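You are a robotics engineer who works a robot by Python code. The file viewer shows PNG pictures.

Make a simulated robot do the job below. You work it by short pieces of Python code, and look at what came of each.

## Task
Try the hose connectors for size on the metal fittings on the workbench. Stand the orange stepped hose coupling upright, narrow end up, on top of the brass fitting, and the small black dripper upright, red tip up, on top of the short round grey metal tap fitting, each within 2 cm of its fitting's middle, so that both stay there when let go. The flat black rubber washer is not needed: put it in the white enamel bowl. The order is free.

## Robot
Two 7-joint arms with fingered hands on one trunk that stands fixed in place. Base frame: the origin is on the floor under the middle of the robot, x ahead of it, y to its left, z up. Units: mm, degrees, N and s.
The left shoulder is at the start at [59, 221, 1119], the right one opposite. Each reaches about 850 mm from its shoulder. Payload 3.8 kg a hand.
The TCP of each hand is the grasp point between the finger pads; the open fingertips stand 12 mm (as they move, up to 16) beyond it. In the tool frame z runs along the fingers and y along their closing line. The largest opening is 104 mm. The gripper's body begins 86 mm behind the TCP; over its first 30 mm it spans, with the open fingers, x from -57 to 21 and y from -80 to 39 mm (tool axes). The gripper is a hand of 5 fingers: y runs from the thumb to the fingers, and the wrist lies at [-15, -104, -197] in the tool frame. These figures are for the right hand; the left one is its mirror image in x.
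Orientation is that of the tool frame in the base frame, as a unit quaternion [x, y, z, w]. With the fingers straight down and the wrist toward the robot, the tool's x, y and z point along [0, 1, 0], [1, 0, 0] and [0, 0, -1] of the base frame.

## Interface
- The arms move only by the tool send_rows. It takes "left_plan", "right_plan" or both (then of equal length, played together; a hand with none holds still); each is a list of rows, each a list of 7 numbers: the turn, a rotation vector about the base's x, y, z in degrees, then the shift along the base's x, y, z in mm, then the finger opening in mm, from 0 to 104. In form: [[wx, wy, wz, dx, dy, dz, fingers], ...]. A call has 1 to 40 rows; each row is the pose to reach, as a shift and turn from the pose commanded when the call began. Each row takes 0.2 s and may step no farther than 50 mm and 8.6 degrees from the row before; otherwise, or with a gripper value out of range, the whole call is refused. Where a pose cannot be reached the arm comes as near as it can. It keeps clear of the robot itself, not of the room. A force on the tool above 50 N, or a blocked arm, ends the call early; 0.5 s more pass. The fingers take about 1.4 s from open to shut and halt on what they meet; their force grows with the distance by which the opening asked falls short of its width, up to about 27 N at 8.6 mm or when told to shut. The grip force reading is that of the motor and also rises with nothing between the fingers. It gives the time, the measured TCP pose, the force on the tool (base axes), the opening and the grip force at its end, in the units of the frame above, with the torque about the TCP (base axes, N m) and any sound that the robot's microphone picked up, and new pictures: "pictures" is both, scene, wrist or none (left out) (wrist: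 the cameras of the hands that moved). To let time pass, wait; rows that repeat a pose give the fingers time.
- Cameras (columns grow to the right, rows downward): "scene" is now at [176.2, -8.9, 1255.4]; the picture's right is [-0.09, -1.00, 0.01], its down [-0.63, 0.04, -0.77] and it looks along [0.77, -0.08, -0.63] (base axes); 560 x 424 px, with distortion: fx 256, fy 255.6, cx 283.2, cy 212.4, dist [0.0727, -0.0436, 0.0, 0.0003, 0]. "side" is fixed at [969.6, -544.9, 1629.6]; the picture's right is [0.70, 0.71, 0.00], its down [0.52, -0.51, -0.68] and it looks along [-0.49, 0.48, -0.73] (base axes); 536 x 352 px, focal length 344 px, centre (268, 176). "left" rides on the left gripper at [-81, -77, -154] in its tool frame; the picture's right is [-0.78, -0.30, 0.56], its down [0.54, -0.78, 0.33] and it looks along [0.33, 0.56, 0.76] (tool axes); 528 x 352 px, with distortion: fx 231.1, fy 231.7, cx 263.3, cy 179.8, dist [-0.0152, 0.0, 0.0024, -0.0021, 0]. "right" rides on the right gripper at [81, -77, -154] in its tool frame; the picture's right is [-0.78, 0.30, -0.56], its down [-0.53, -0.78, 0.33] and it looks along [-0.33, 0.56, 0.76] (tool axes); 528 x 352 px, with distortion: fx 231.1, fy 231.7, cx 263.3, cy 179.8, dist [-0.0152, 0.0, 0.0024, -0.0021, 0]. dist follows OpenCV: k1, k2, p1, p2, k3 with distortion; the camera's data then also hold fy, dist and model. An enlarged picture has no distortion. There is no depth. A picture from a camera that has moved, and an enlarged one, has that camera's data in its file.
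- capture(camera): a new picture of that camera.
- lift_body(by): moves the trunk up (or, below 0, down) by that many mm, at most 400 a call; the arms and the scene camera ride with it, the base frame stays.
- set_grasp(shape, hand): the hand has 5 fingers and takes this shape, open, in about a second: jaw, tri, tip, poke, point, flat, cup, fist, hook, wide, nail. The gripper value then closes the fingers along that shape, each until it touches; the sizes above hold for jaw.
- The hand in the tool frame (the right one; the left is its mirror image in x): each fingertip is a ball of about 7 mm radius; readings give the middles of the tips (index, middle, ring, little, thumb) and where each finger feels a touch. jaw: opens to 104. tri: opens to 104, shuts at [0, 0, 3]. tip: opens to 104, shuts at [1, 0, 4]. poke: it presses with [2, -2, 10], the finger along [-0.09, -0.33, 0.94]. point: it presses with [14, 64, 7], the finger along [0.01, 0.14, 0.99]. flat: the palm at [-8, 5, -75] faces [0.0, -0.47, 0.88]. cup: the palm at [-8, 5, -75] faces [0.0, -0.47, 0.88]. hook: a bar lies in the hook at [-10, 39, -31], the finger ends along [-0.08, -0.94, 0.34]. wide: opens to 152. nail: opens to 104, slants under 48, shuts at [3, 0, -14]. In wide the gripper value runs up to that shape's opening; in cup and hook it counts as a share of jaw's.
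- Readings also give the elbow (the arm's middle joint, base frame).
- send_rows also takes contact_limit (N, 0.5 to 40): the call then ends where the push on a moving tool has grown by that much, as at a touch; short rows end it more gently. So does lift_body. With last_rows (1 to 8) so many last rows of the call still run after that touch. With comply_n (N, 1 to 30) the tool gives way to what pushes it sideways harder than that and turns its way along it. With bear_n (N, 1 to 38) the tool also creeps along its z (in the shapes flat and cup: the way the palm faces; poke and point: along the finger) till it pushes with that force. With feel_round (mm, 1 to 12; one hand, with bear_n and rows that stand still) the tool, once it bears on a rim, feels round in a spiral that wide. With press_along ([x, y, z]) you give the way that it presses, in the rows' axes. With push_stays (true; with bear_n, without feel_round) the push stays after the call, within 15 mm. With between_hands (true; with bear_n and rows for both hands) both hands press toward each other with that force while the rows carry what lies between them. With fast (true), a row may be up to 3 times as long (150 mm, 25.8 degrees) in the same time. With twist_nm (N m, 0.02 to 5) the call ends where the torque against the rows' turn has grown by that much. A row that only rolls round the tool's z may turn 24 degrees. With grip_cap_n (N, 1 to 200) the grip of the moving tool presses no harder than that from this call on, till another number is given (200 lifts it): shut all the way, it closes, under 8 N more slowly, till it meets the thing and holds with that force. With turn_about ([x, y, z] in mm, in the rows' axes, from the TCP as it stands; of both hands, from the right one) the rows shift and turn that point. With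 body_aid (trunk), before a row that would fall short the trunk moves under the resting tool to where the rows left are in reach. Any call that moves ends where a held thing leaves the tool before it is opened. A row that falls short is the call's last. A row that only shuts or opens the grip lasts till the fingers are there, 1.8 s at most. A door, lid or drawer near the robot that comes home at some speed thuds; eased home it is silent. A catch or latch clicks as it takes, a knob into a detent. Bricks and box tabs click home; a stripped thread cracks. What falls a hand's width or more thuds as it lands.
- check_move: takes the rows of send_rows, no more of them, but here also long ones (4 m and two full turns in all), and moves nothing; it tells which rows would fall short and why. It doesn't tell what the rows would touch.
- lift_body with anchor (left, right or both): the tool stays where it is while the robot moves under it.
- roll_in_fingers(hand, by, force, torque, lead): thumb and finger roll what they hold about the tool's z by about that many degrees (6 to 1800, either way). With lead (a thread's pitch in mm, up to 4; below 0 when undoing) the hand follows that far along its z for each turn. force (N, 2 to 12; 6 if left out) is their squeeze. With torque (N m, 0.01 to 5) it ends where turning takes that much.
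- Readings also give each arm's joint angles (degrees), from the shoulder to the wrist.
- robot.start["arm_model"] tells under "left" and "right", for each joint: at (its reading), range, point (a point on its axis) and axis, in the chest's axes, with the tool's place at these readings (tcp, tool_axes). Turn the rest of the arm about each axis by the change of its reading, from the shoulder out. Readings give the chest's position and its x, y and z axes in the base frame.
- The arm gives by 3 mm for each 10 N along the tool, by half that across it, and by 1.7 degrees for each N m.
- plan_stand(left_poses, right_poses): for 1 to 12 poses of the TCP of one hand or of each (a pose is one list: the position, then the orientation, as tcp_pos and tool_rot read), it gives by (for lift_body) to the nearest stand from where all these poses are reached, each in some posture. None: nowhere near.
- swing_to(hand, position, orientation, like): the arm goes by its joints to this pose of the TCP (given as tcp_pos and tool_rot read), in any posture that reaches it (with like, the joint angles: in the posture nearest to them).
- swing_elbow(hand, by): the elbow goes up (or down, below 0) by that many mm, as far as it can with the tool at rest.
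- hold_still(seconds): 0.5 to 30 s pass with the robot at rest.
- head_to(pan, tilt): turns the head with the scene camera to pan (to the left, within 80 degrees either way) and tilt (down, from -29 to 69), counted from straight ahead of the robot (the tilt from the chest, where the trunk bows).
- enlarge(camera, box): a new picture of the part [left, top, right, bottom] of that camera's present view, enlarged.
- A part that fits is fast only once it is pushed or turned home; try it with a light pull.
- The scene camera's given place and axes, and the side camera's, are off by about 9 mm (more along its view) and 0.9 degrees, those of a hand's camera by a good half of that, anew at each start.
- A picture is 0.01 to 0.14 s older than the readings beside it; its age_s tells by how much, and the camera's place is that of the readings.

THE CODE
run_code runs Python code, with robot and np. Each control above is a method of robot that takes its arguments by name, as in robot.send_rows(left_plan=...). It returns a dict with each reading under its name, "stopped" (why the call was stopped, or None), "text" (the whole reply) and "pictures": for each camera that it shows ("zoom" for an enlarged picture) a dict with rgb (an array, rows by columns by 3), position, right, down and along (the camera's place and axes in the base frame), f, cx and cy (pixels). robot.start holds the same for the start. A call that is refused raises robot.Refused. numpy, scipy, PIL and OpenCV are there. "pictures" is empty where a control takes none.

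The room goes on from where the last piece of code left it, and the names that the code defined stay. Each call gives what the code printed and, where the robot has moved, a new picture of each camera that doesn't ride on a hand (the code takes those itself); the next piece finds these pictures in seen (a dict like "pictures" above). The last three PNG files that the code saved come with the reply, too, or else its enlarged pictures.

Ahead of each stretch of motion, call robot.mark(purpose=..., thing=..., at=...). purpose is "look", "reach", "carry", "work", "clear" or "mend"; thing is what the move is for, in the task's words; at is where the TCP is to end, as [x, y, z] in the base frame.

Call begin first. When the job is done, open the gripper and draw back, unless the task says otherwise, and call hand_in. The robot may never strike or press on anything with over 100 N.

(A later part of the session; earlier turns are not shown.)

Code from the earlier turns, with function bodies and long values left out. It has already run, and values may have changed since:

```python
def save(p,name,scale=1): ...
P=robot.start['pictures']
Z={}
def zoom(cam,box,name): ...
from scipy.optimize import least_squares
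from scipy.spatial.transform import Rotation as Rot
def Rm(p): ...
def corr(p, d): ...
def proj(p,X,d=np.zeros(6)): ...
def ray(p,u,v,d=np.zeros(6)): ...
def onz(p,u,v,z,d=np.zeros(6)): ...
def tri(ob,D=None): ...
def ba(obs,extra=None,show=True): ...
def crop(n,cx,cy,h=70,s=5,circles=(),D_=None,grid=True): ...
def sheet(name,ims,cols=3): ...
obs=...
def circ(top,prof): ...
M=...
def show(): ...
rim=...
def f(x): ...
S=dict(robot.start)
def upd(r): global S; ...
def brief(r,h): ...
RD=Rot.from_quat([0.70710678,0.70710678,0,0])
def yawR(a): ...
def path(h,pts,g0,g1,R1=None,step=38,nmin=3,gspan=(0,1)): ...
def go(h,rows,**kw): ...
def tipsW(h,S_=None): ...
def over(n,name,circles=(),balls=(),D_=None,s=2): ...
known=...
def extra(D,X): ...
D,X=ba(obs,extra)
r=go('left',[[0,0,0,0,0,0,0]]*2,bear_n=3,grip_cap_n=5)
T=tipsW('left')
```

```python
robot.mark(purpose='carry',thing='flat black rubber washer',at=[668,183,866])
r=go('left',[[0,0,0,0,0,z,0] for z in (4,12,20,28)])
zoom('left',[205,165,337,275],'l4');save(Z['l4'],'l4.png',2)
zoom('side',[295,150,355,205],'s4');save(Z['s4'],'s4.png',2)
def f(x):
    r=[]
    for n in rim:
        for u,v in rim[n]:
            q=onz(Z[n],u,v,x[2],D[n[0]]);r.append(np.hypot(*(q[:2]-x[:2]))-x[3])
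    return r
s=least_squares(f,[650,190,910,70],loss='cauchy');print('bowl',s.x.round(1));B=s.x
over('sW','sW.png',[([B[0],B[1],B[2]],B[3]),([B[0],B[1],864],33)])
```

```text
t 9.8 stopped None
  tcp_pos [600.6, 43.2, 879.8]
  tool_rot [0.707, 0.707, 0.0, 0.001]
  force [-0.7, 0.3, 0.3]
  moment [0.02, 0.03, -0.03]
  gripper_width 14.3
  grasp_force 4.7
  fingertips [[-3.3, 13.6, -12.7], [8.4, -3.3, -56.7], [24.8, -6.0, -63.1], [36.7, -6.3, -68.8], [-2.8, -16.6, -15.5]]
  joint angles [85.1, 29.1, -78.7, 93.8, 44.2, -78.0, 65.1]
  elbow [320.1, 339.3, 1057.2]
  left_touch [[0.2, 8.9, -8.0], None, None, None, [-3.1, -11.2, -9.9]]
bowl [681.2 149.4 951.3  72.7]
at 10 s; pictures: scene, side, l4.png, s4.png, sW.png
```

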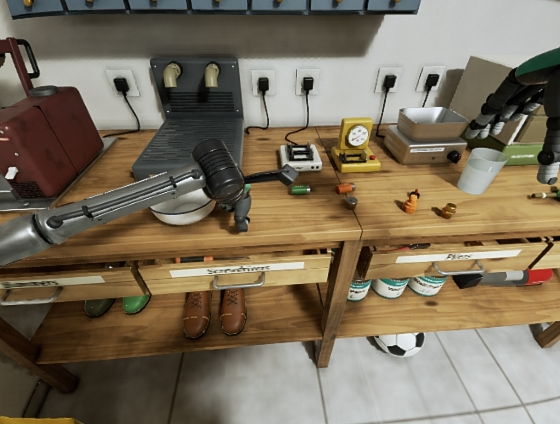

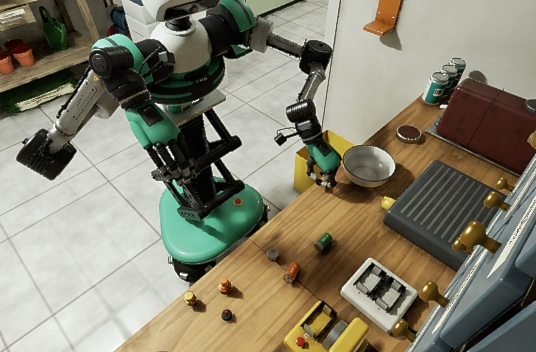

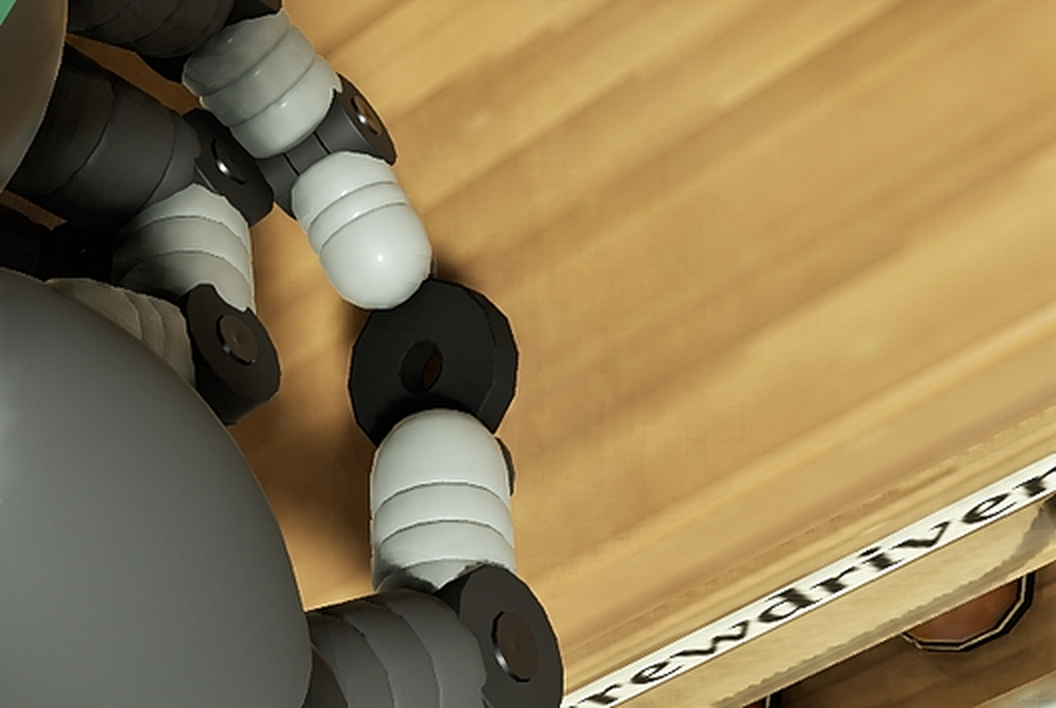

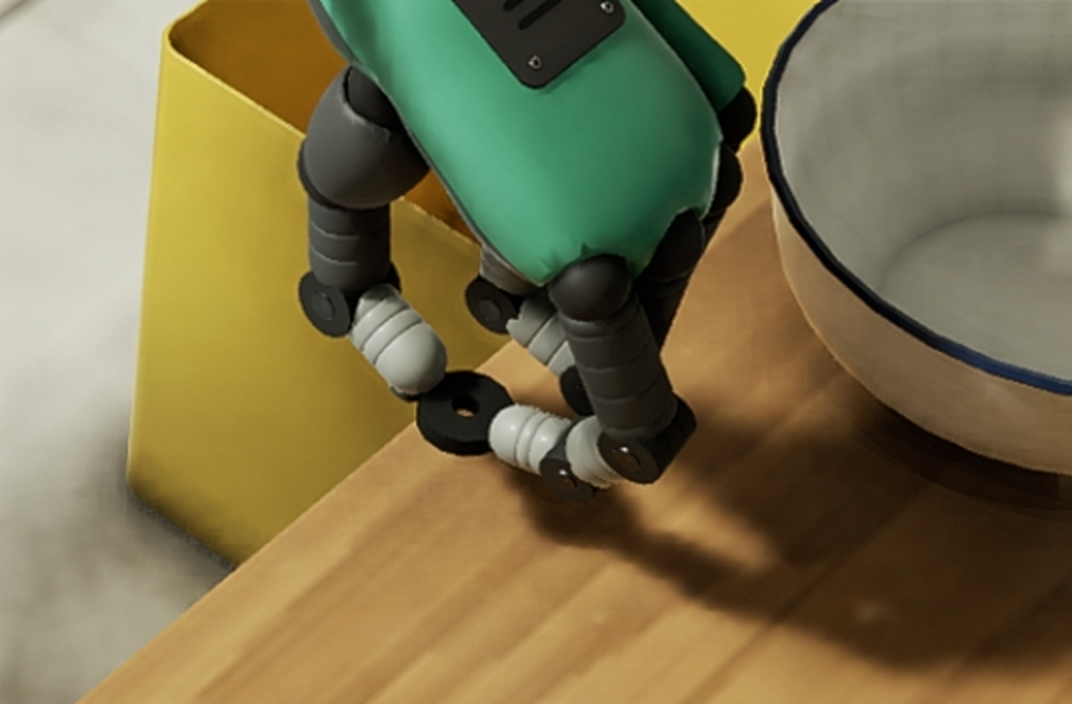

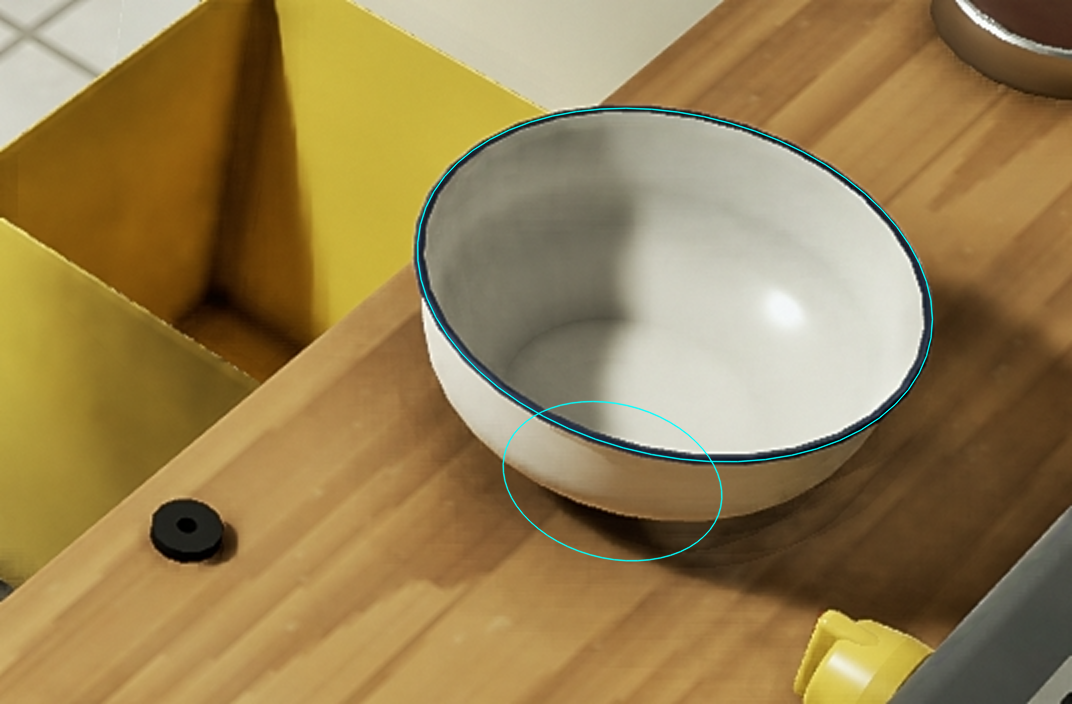

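```python
rim['cBowl'].pop(1)
s=least_squares(f,[670,183,918,77],loss='soft_l1');print('bowl',s.x.round(1),np.round(s.fun,1));B=s.x
cc=[([B[0],B[1],B[2]],B[3]),([B[0],B[1],866],38)]
over('sW','sW.png',cc);over('cBowl','cB.png',cc)
```

```text
bowl [668.1 180.9 920.2  76.1] [-0.3  2.1 -2.5  0.3 -0.1  1.5  0.3 -0.7 -0.  -0.   0.8 -0.7 -0.2  1.3
 -0.3 -0.3 -0.5]
at 10 s; pictures: sW.png, cB.png
```

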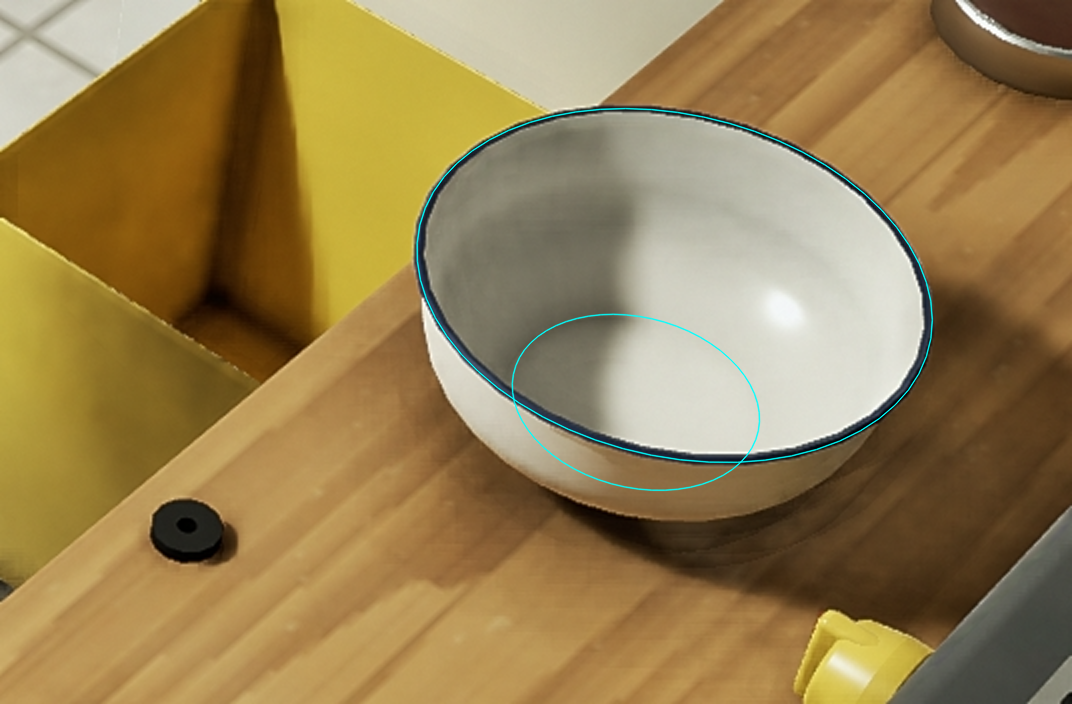

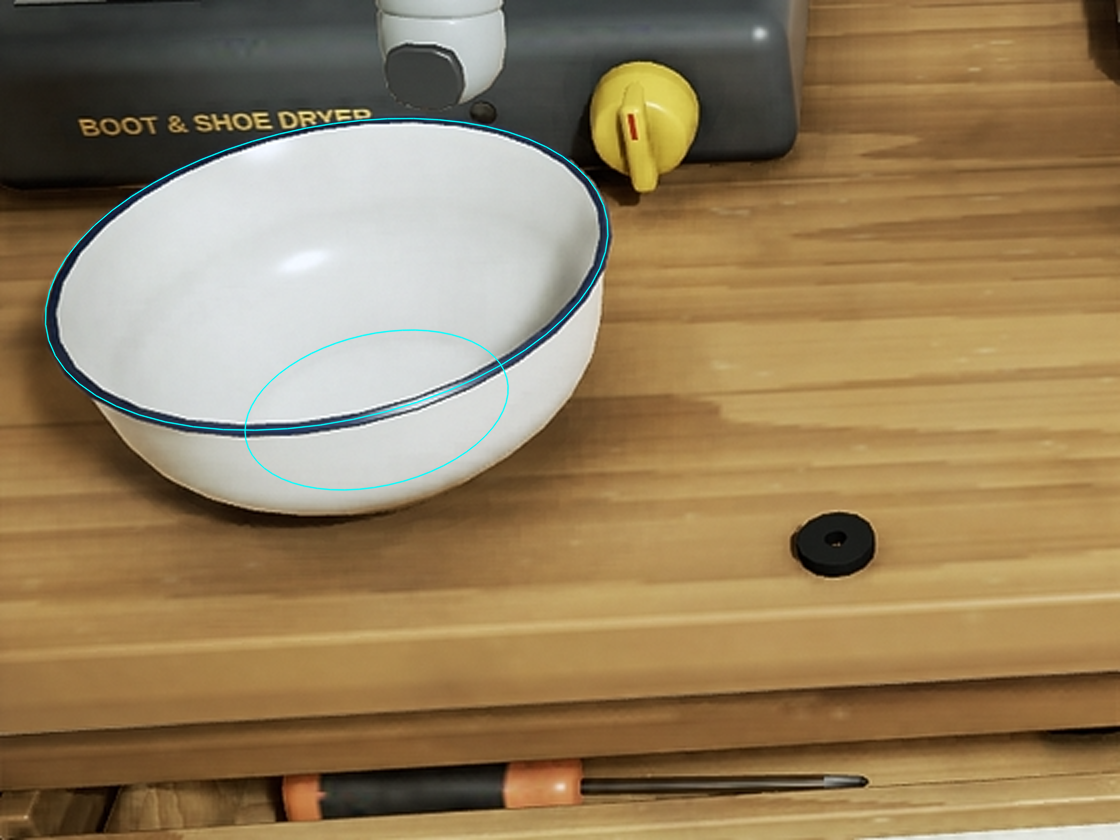

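```python
robot.mark(purpose='carry',thing='flat black rubber washer',at=[668,174,860])
rows=path('left',[[604,50,925],[630,105,950],[664,168,935],[668,174,900],[668,174,872]],0,0,RD,step=30)
print(len(rows));print(robot.check_move(left_plan=rows)['text'])
r=go('left',rows)
if not r['stopped']:
    r=go('left',[[0,0,0,0,0,-z,0] for z in (3,6,9,12,14,16)],contact_limit=2)
zoom('left',[165,130,377,310],'l4');save(Z['l4'],'l4.png',2)
zoom('side',[325,125,415,195],'s4');save(Z['s4'],'s4.png',2)
```

```text
12
every row is in reach
left fingertips at the last pose, as now bent (base frame): [[683.0, 172.0, 885.0], [666.0, 184.0, 929.0], [663.0, 200.0, 935.0], [663.0, 212.0, 941.0], [652.0, 172.0, 887.0]]
t 12.6 stopped None
  tcp_pos [668.9, 175.8, 871.5]
  tool_rot [0.707, 0.707, 0.0, 0.001]
  force [-0.6, -0.6, -0.1]
  moment [-0.01, -0.01, -0.02]
  gripper_width 14.3
  grasp_force 4.7
  fingertips [[-3.3, 13.6, -12.7], [8.4, -3.3, -56.7], [25.6, -5.6, -64.1], [36.7, -6.3, -68.8], [-2.8, -16.6, -15.5]]
  joint angles [83.4, 39.0, -74.2, 81.6, 51.2, -65.7, 45.4]
  elbow [295.9, 381.9, 1059.1]
  left_touch [[-0.1, 9.1, -7.7], None, None, None, [-3.9, -10.3, -9.7]]
t 14.5 stopped stopped in row 6 (left hand): the force on the tool changed by as much as was asked; the commanded pose now lies on the row's line, as far along as the tool got
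  tcp_pos [668.3, 172.7, 857.7]
  tool_rot [0.707, 0.707, 0.0, 0.001]
  force [-0.6, 0.7, 1.0]
  moment [-0.04, -0.04, 0.02]
  gripper_width 14.4
  grasp_force 5.1
  fingertips [[-3.3, 13.6, -12.7], [8.4, -3.3, -56.7], [25.6, -5.6, -64.1], [36.7, -6.3, -68.8], [-2.8, -16.6, -15.5]]
  joint angles [82.1, 38.5, -74.5, 81.2, 50.1, -64.5, 45.9]
  elbow [295.7, 382.2, 1051.9]
  left_touch [[-0.6, 8.3, -7.2], None, None, None, [-3.2, -11.1, -9.8]]
at 14 s; pictures: scene, side, l4.png, s4.png
```

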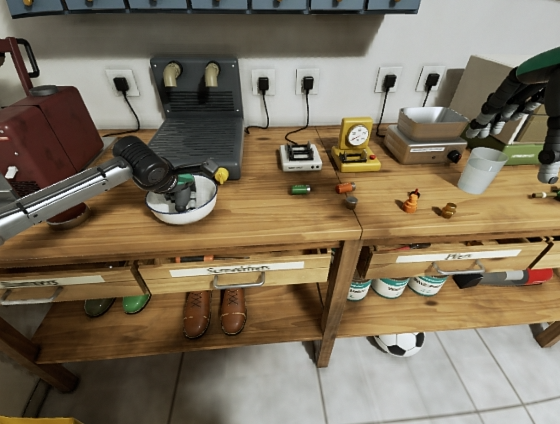

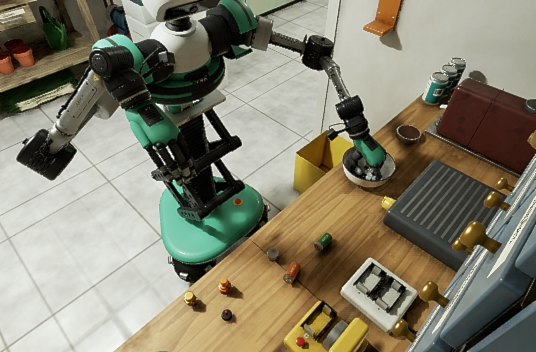

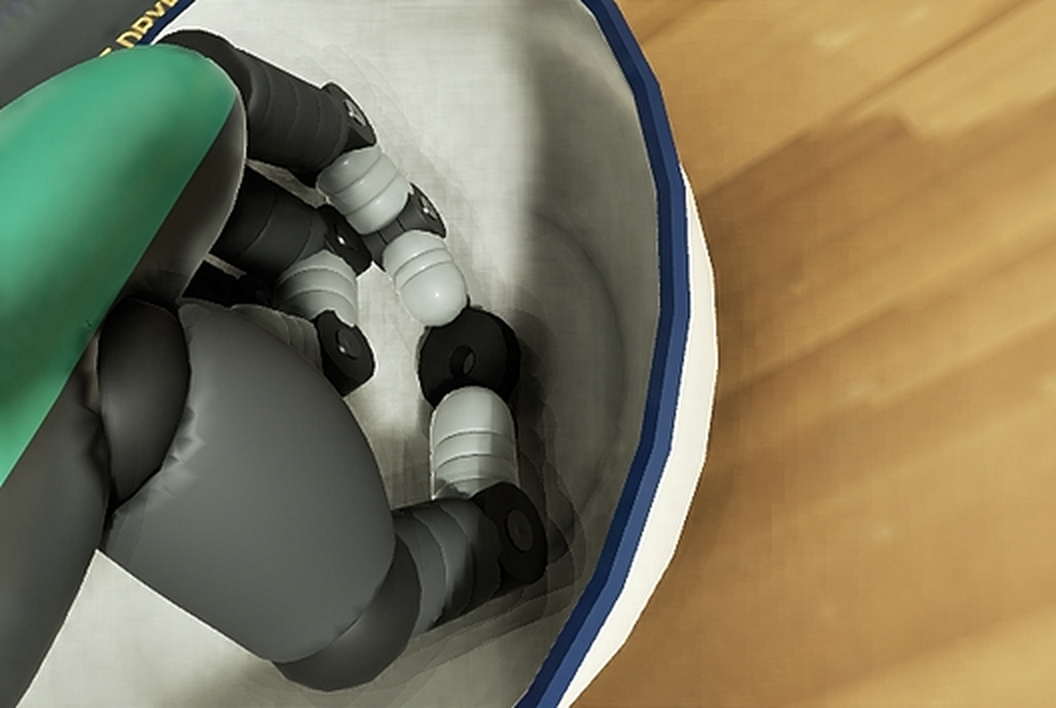

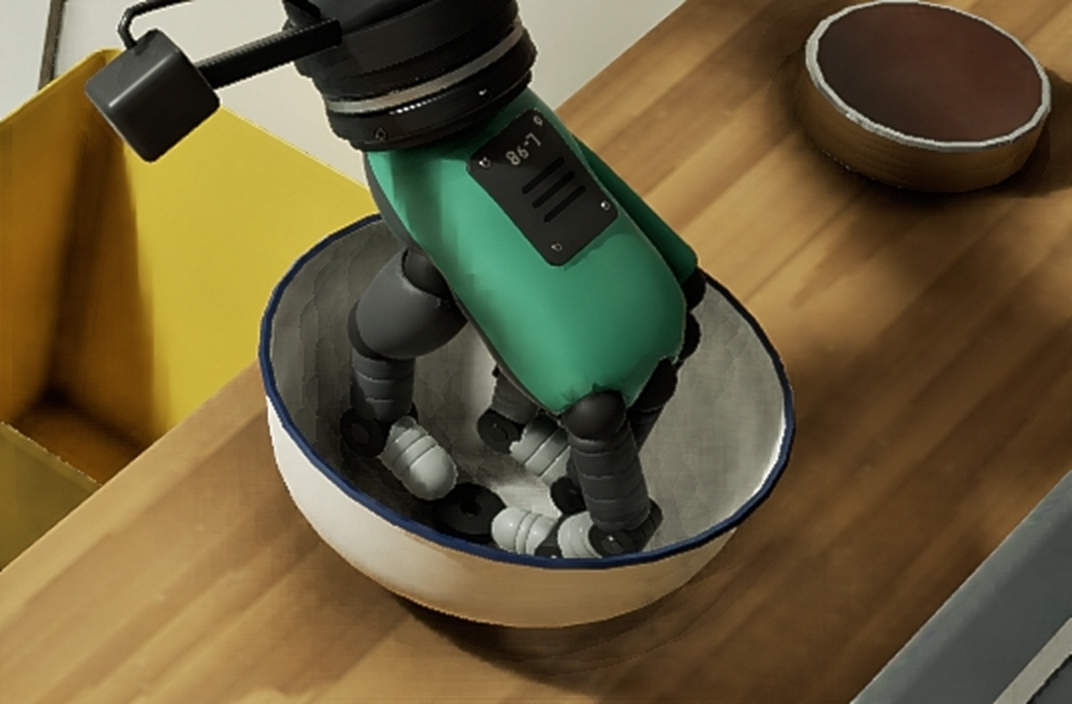

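```python
robot.mark(purpose='clear',thing='flat black rubber washer',at=[540,180,1040])
rows=[[0,0,0,0,0,0.5,22],[0,0,0,0,0,1,32],[0,0,0,0,0,2,33]]+path('left',[[668,173,900],[660,174,955],[540,180,1040]],33,33,RD,step=42)
r=go('left',rows,pictures='wrist')
save(r['pictures']['left'],'l.png',2)
zoom('side',[325,125,415,195],'s4');save(Z['s4'],'s4.png',2)
```

```text
t 18.2 stopped None
  tcp_pos [542.5, 183.5, 1039.0]
  tool_rot [0.707, 0.707, 0.001, 0.002]
  force [-0.6, -0.4, 0.0]
  moment [-0.02, 0.02, 0.02]
  gripper_width 33.9
  grasp_force 0.0
  fingertips [[-2.5, 23.5, -13.8], [9.1, -3.8, -47.4], [24.8, -6.9, -55.8], [36.0, -7.8, -61.6], [-2.0, -23.8, -15.5]]
  joint angles [95.3, 54.3, -64.4, 112.4, 65.0, -89.8, 52.7]
  elbow [253.0, 443.0, 1117.4]
at 18 s; pictures: scene, side, l.png, s4.png
```

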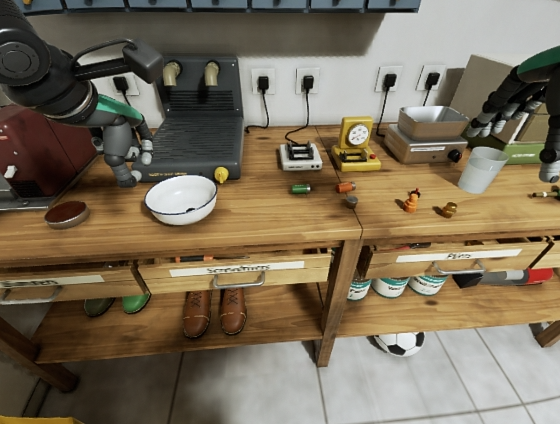

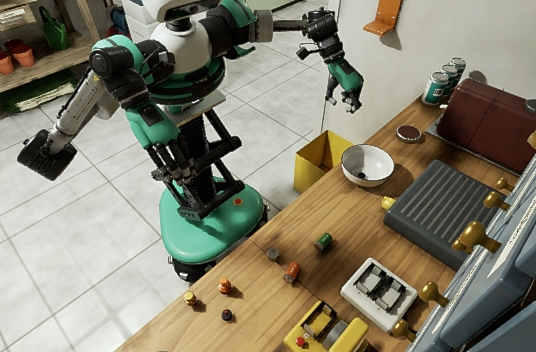

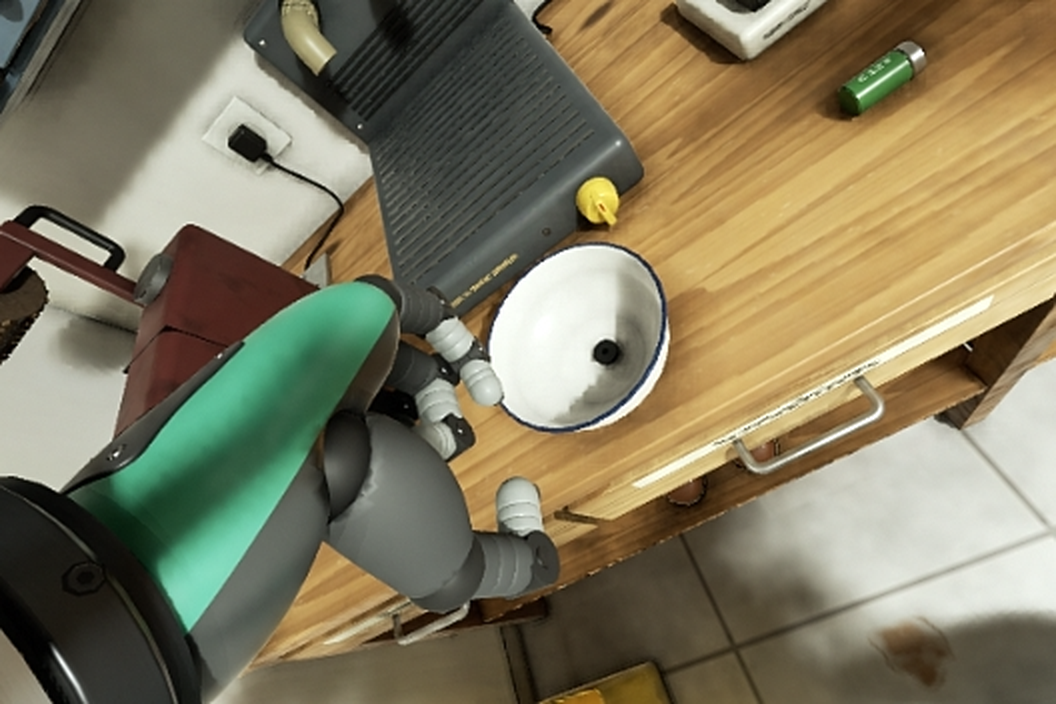

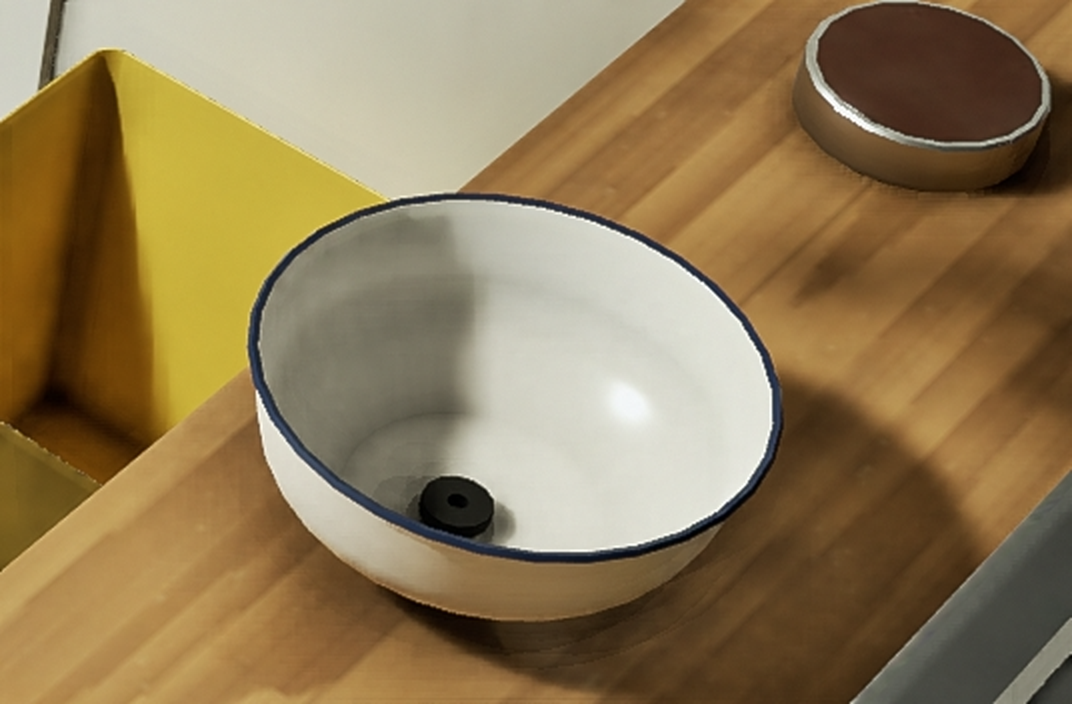

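```python
Hh={'coup':42,'brass':33.3,'drip':23,'grey':21,'wash':4.8}
def extra(D,X):
    r=[]
    for n,Xk,u,v,sg in known:r+=list((proj(Z[n],Xk,D[n[0]])-[u,v])/sg)
    zs=np.array([X[k][2]-Hh[k] for k in Hh if k in X]);r+=list((zs-zs.mean())/0.8);r+=[(zs.mean()-858.8)/0.6]
    return r
D,X=ba(obs,extra)
robot.mark(purpose='reach',thing='small black dripper',at=[691.5,-392,870])
r=upd(robot.set_grasp(shape='tri',hand='right'));brief(r,'right')
rows=path('right',[[640,-376,1000],[688,-391,945],[691.5,-392,910]],104,42,RD,gspan=(0,.75),step=42)
print(len(rows),robot.check_move(right_plan=rows)['text'])
r=go('right',rows,pictures='wrist')
save(r['pictures']['right'],'r.png',2)
T=tipsW('right');print(T)
zoom('right',[160,130,370,290],'r2');over('r2','r2.png',circ(X['drip'],[(0,3),(14,11.5),(23,11.5)])+circ(X['coup'],M['coup']),T[[0,1,4]])
zoom('side',[170,258,275,328],'s5');over('s5','s5.png',circ(X['drip'],[(0,3),(14,11.5),(23,11.5)]),T[[0,1,4]])
```

```text
cost 17.072954004739135
c [-5.45  0.42 -5.93 -0.41 -0.29  0.25]
s [ 0.07 -2.2   2.72  0.17  0.32  0.36]
r [ 0.22 -1.75 -3.27  0.2  -0.19  0.23]
l [ 3.29 -3.64 -2.33 -0.27  0.18 -0.27]
coup [ 641.  -355.1  900.5] [1.6 1.6 0.7] [(-0.3, -0.6), (-0.2, -0.2), (0.1, 0.3)]
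brass [ 609.7 -430.4  892.2] [1.8 1.9 0.7] [(0.3, -0.1), (0.3, 0.1), (-0.1, 0.1)]
drip [ 691.8 -394.   882. ] [1.7 1.7 0.7] [(0.1, 0.4), (-0.3, 0.1), (-0.1, -0.6)]
grey [ 662.5 -217.1  880.1] [1.1 1.1 0.7] [(-0.1, 0.5), (0.1, -0.2), (0.3, 0.4), (-0.3, -0.3)]
wash [600.7  42.7 864. ] [0.6 0.7 0.8] [(-0.1, -0.2), (0.3, 0.6), (0.3, 0.7), (-0.0, -0.2), (0.3, -0.3)]
t 19.1 stopped None
  tcp_pos [449.7, -307.0, 1112.9]
  tool_rot [0.708, 0.706, 0.0, 0.0]
  force [0.5, 0.2, 0.2]
  moment [-0.01, -0.02, 0.0]
  gripper_width 102.1
  grasp_force 0.0
  fingertips [[7.0, 57.9, 3.6], [-9.0, 59.1, 4.0], [-24.8, -7.8, -51.0], [-36.1, -8.7, -55.8], [-0.4, -58.8, 2.2]]
  joint angles [67.5, 65.1, -14.7, 120.8, 73.2, -107.9, 35.8]
  elbow [184.3, -487.4, 1073.1]
12 every row is in reach
right fingertips at the last pose, as now bent (base frame): [[750.0, -384.0, 908.0], [751.0, -401.0, 907.0], [684.0, -417.0, 962.0], [683.0, -428.0, 967.0], [633.0, -392.0, 909.0]]
t 22.9 stopped None
  tcp_pos [691.6, -388.9, 911.9]
  tool_rot [0.708, 0.706, 0.0, 0.0]
  force [0.4, 0.3, -1.0]
  moment [0.01, 0.02, 0.01]
  gripper_width 42.7
  grasp_force 0.1
  fingertips [[8.0, 28.1, 4.1], [-8.8, 28.0, 3.3], [-24.5, -6.5, -54.8], [-36.5, -9.0, -61.5], [-0.5, -29.2, 3.4]]
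  joint angles [69.8, 42.1, -34.4, 63.2, 50.7, -70.6, 4.4]
  elbow [270.2, -401.0, 1029.9]
[[ 719.72251836 -380.97952266  907.8       ]
 [ 719.5749941  -397.77917255  908.6       ]
 [ 685.03071922 -413.38151445  966.7       ]
 [ 682.49678303 -425.37439432  973.4       ]
 [ 662.39870241 -389.31739562  908.5       ]]
at 23 s; pictures: scene, side, r.png, r2.png, s5.png
```

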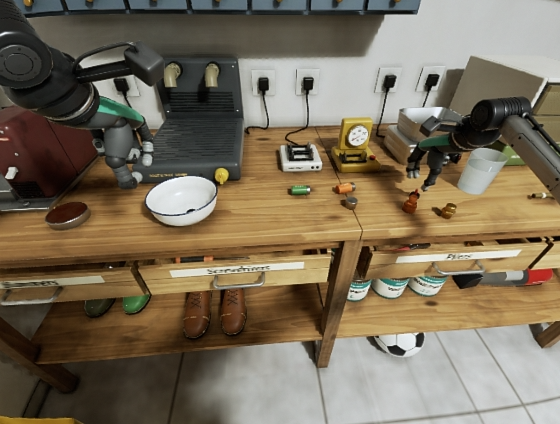

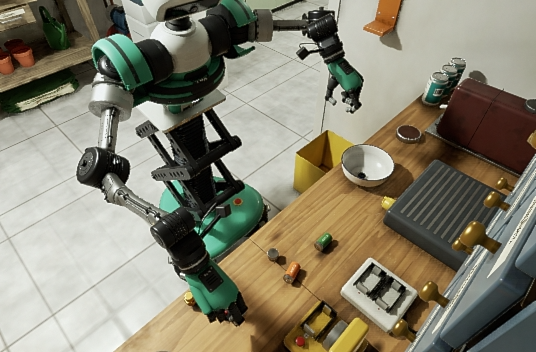

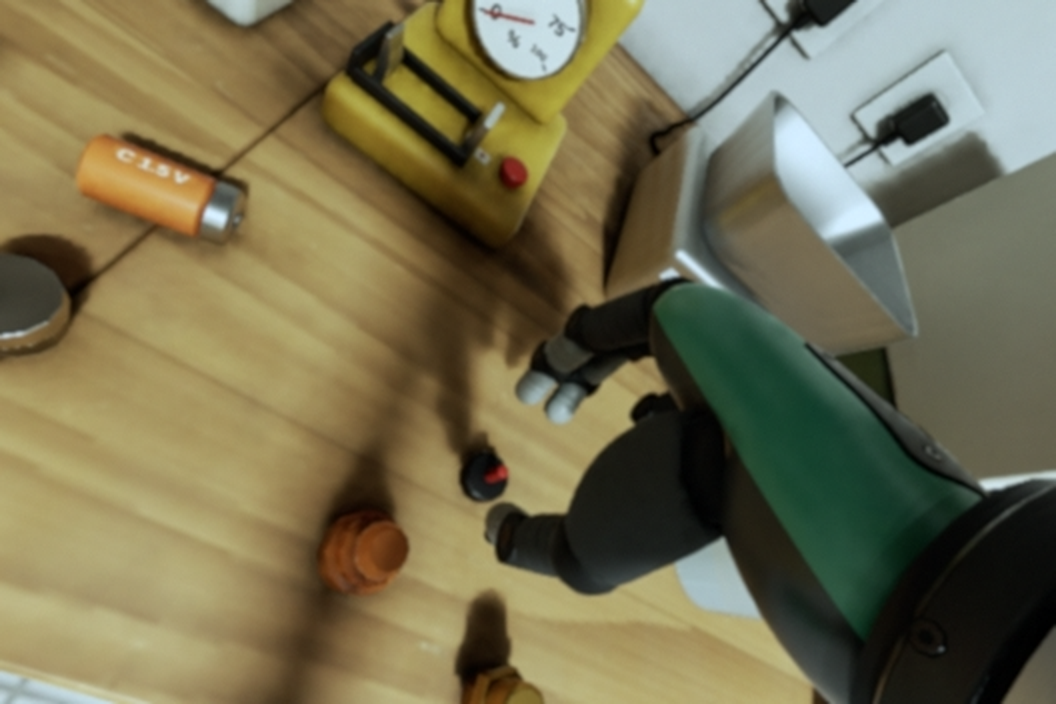

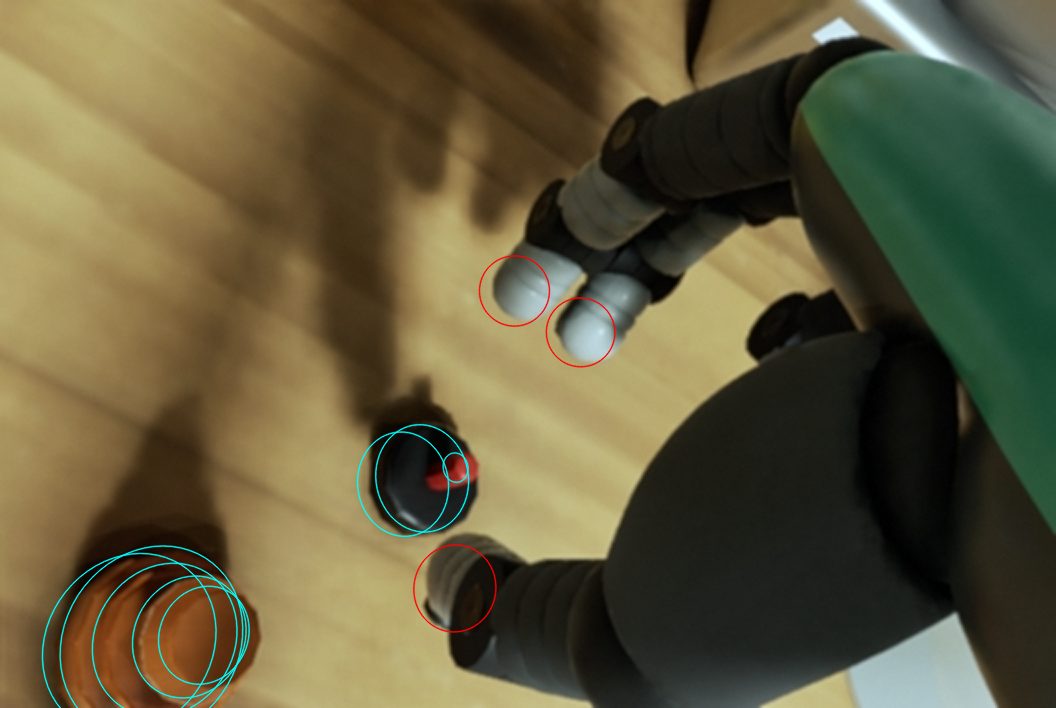

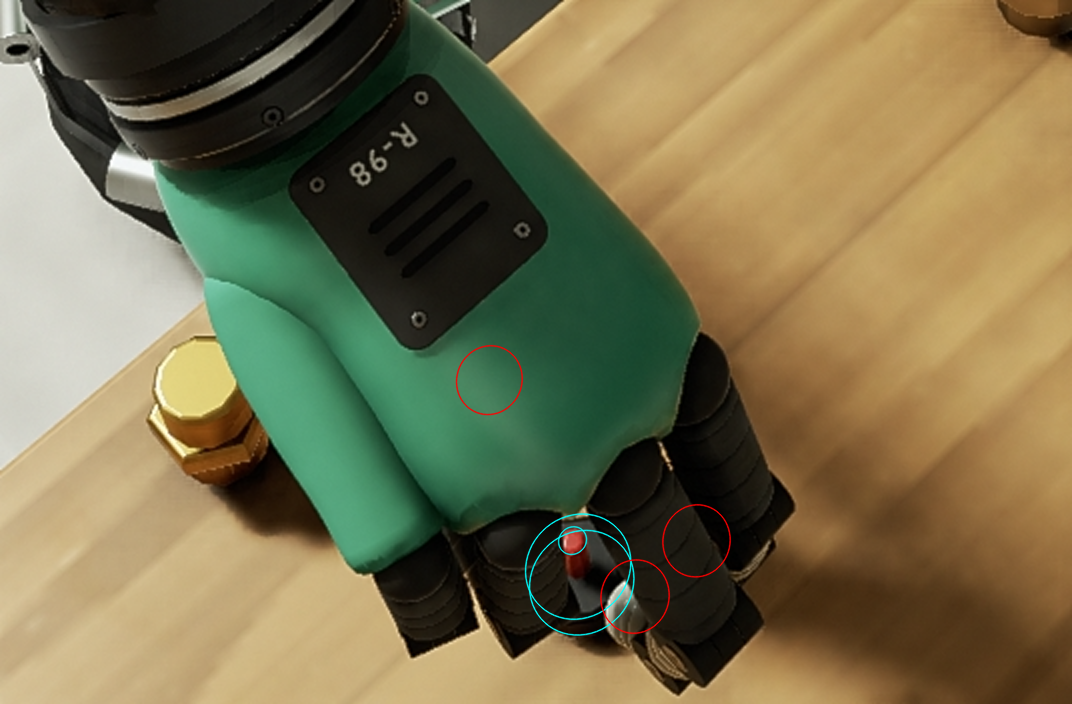

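```python
c=robot.capture(camera='right');print(c.keys());print(c['text'])
for p in (r['pictures']['right'],Z['r2'],c['pictures']['right'],P['right']):
    print(p['position'],p['right'],p['down'],p['along'])
R0=Rot.from_quat(robot.start['right_tool_rot']);off=R0.inv().apply(P['right']['position']-np.array(robot.start['right_tcp_pos']));print(off)
zoom('right',[220,165,310,285],'r3');save(Z['r3'],'r3.png',2)
zoom('right',[140,235,290,352],'r4');save(Z['r4'],'r4.png',2)
zoom('scene',[395,150,465,222],'c3');save(Z['c3'],'c3.png',2)
print(Z['r3']['rgb'].shape)
```

```text
dict_keys(['stopped', 'text', 'taken', 'pictures'])
taken
[ 617.5 -309.2 1065.3] [ 0.2962 -0.7767  0.5559] [-0.7771 -0.5344 -0.3326] [ 0.5554 -0.3334 -0.7618]
[ 617.5 -309.2 1065.3] [ 0.2962 -0.7767  0.5559] [-0.7771 -0.5344 -0.3326] [ 0.5554 -0.3334 -0.7618]
[ 617.5 -309.2 1065.3] [ 0.2962 -0.7767  0.5559] [-0.7771 -0.5344 -0.3326] [ 0.5554 -0.3334 -0.7618]
[ 375.  -225.3 1266.6] [ 0.2953 -0.7765  0.5565] [-0.778  -0.5336 -0.3318] [ 0.5546 -0.335  -0.7617]
[  81.80563118  -74.91387625 -153.79024628]
(354, 528, 3)
at 23 s; pictures: r3.png, r4.png, c3.png
```

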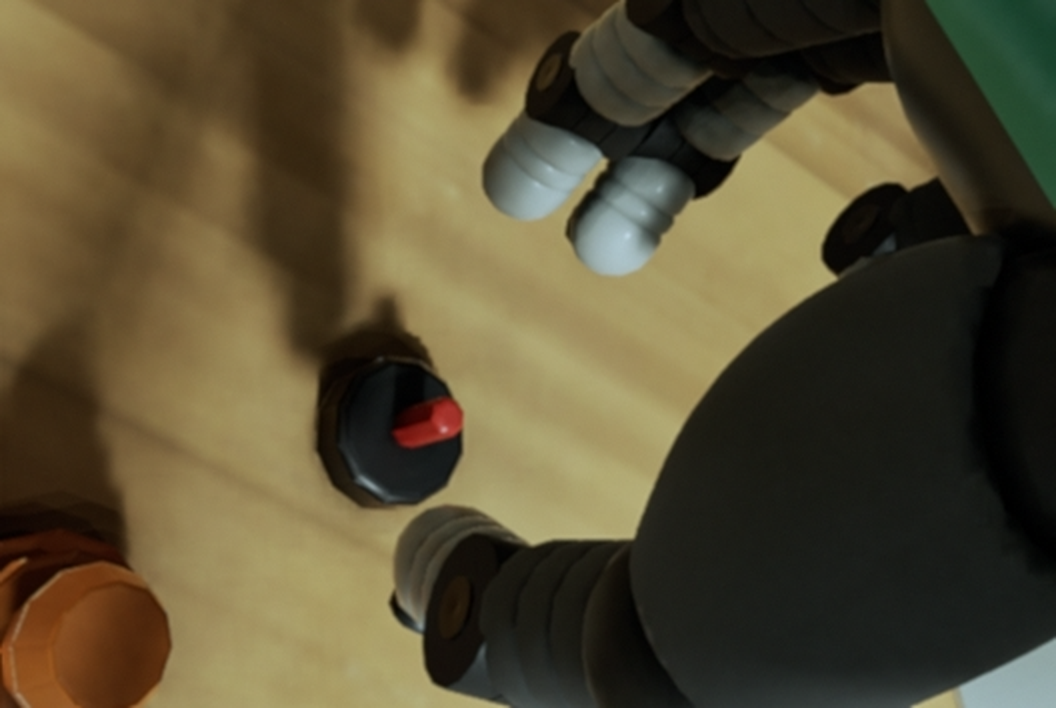

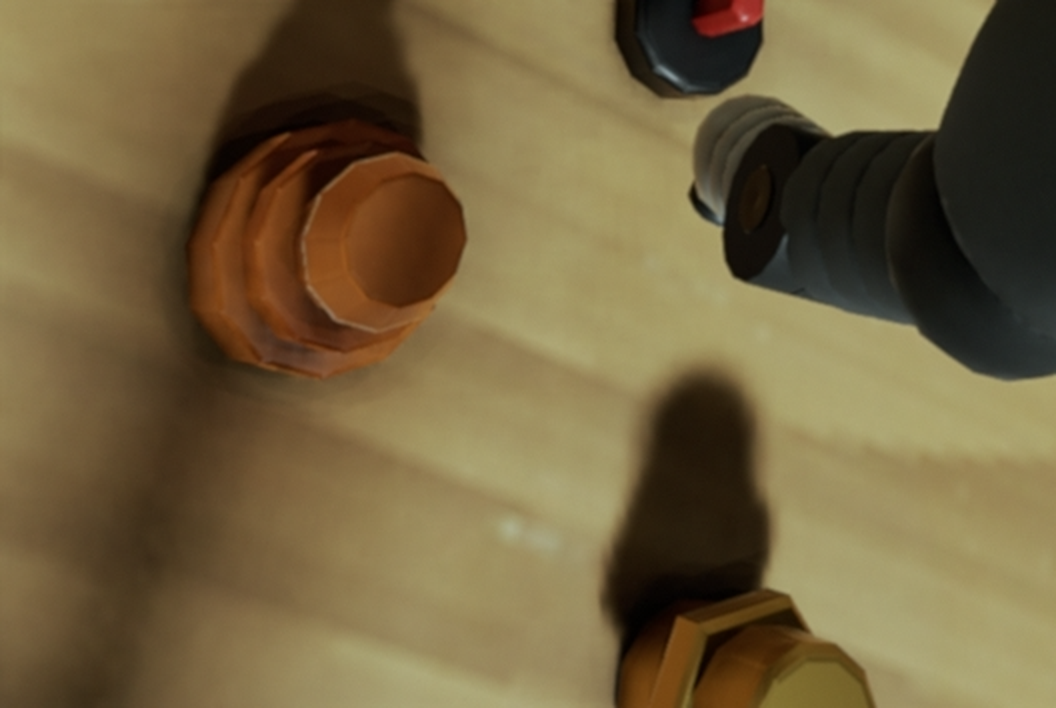

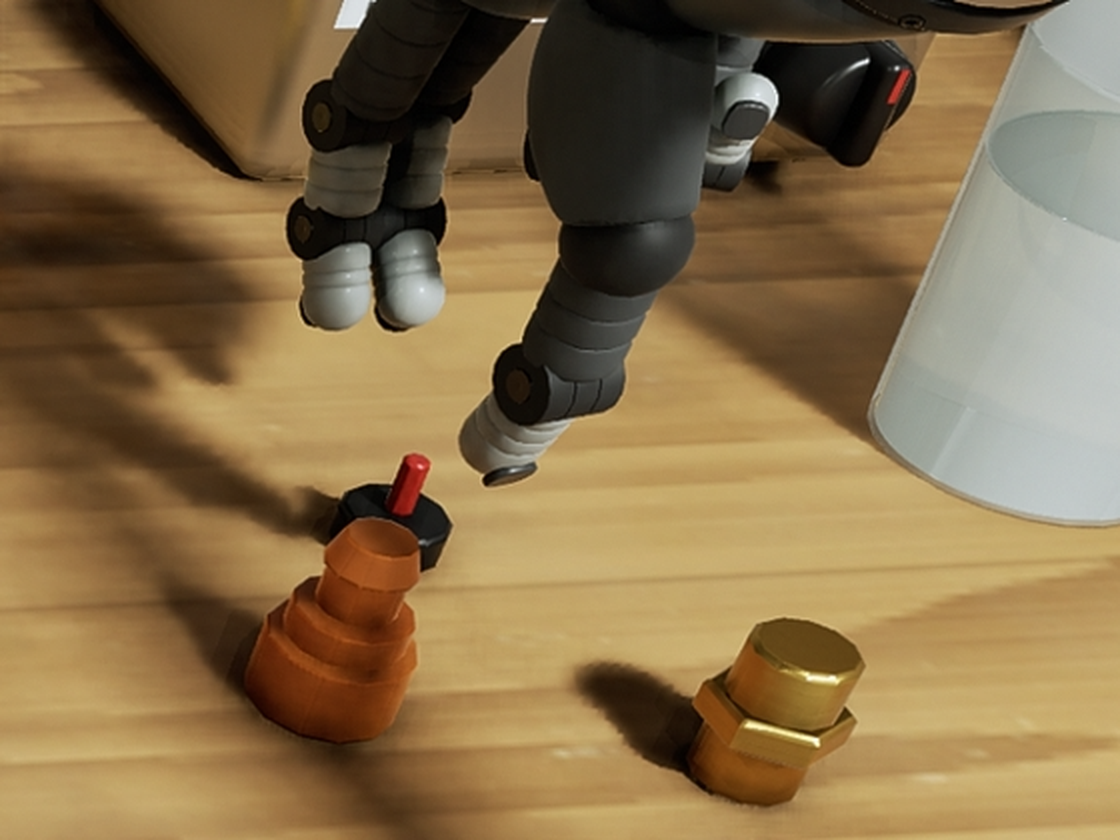

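```python
for n,t in (('l2',[604.2,41.8,899.2]),('l3',[601.2,44.9,855.9]),('l4',[668.3,172.7,857.7])):
    print(n,RD.inv().apply(Z[n]['position']-np.array(t)).round(1),Z[n]['along'])
OFF={'right':np.array([81,-76.5,-153.8]),'left':np.array([-81,-76.5,-153.8])}
def orth(R):
    U,_,Vt=np.linalg.svd(R);return U@Vt
RC={'right':RD.inv().as_matrix()@orth(Rm(P['right'])+Rm(Z['r3']))}
def handpose(p,h='right'):
    R=orth(Rm(p))@RC[h].T
    return np.array(p['position'])-R@OFF[h],R
tp,tR=handpose(Z['r3']);print('tcp by camera',tp.round(1))
tpm=0.5*(tp+np.array(S['right_tcp_pos']))
ft=np.array(S['right_fingertips'])
Tc=tp+ft@tR.T
known+=[('r3',Tc[0].copy(),527/2,177/2,3),('r3',Tc[1].copy(),613/2,232/2,3),('r3',Tc[4].copy(),447/2,562/2,5),
        ('c3',Tc[0].copy(),335/2,297/2,2.5),('c3',Tc[1].copy(),411/2,295/2,2.5),('c3',Tc[4].copy(),494/2,442/2,3)]
obs['drip']+=[('r3',447/2,417/2),('c3',417/2,461/2)]
obs['coup']+=[('r4',406/2,239/2),('c3',384/2,539/2)]
obs['brass']+=[('c3',806/2,647/2)]
D,X=ba(obs,extra);print(np.round(extra(D,X),1))
M['drip']=[(0,3),(14,11.5),(23,11.5)]
over('r3','r3.png',circ(X['drip'],M['drip']),Tc[[0,1,4]]);over('c3','c3.png',circ(X['drip'],M['drip']),Tc[[0,1,4]])
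```

```text
l2 [ -79.7  -77.8 -153.4] [ 0.5548  0.3344 -0.7618]
l3 [ -81.9  -76.8 -153.7] [ 0.5544  0.3353 -0.7617]
l4 [ -78.5  -77.2 -154.1] [ 0.556   0.3323 -0.7618]
tcp by camera [ 694.1 -390.1  911.5]
cost 30.01289248265282
c [-6.29  1.92 -5.75 -0.23 -0.19  0.21]
s [ 0.34 -2.98  1.81  0.13  0.3   0.37]
r [-1.79 -3.16 -4.72  0.07  0.11  0.21]
l [ 3.3  -3.79 -2.19 -0.25  0.2  -0.3 ]
coup [ 640.9 -355.4  901. ] [0.5 0.5 0.6] [(-0.1, 0.1), (-0.5, -0.8), (0.3, 1.2), (0.3, -0.6), (-0.9, -0.2)]
brass [ 610.  -430.8  892.8] [0.7 0.7 0.7] [(0.0, 0.0), (0.6, 0.1), (-0.0, -0.1), (0.6, 0.4)]
drip [ 692.3 -394.7  882.9] [0.6 0.6 0.6] [(0.3, 0.0), (-0.4, 0.7), (0.7, -0.9), (-1.2, 0.3), (-0.2, 0.3)]
grey [ 662.7 -217.3  880.5] [0.6 0.5 0.6] [(-0.3, 0.8), (0.4, -0.4), (0.7, 0.7), (-0.3, -0.3)]
wash [600.9  42.4 864.2] [0.6 0.6 0.7] [(0.1, -0.3), (0.3, 0.8), (0.4, 0.7), (-0.4, -0.3), (0.4, -0.6)]
[-0.7 -0.9  0.1  0.9 -0.4 -0.5  0.1  0.2 -0.3 -0.2 -0.3 -0.3  0.5  0.4
 -0.1 -0.1 -0.5 -0.8  1.3 -0.9 -0.6  0.   0.5  0.1 -0.1  1.1]
at 23 s; pictures: r3.png, c3.png
```

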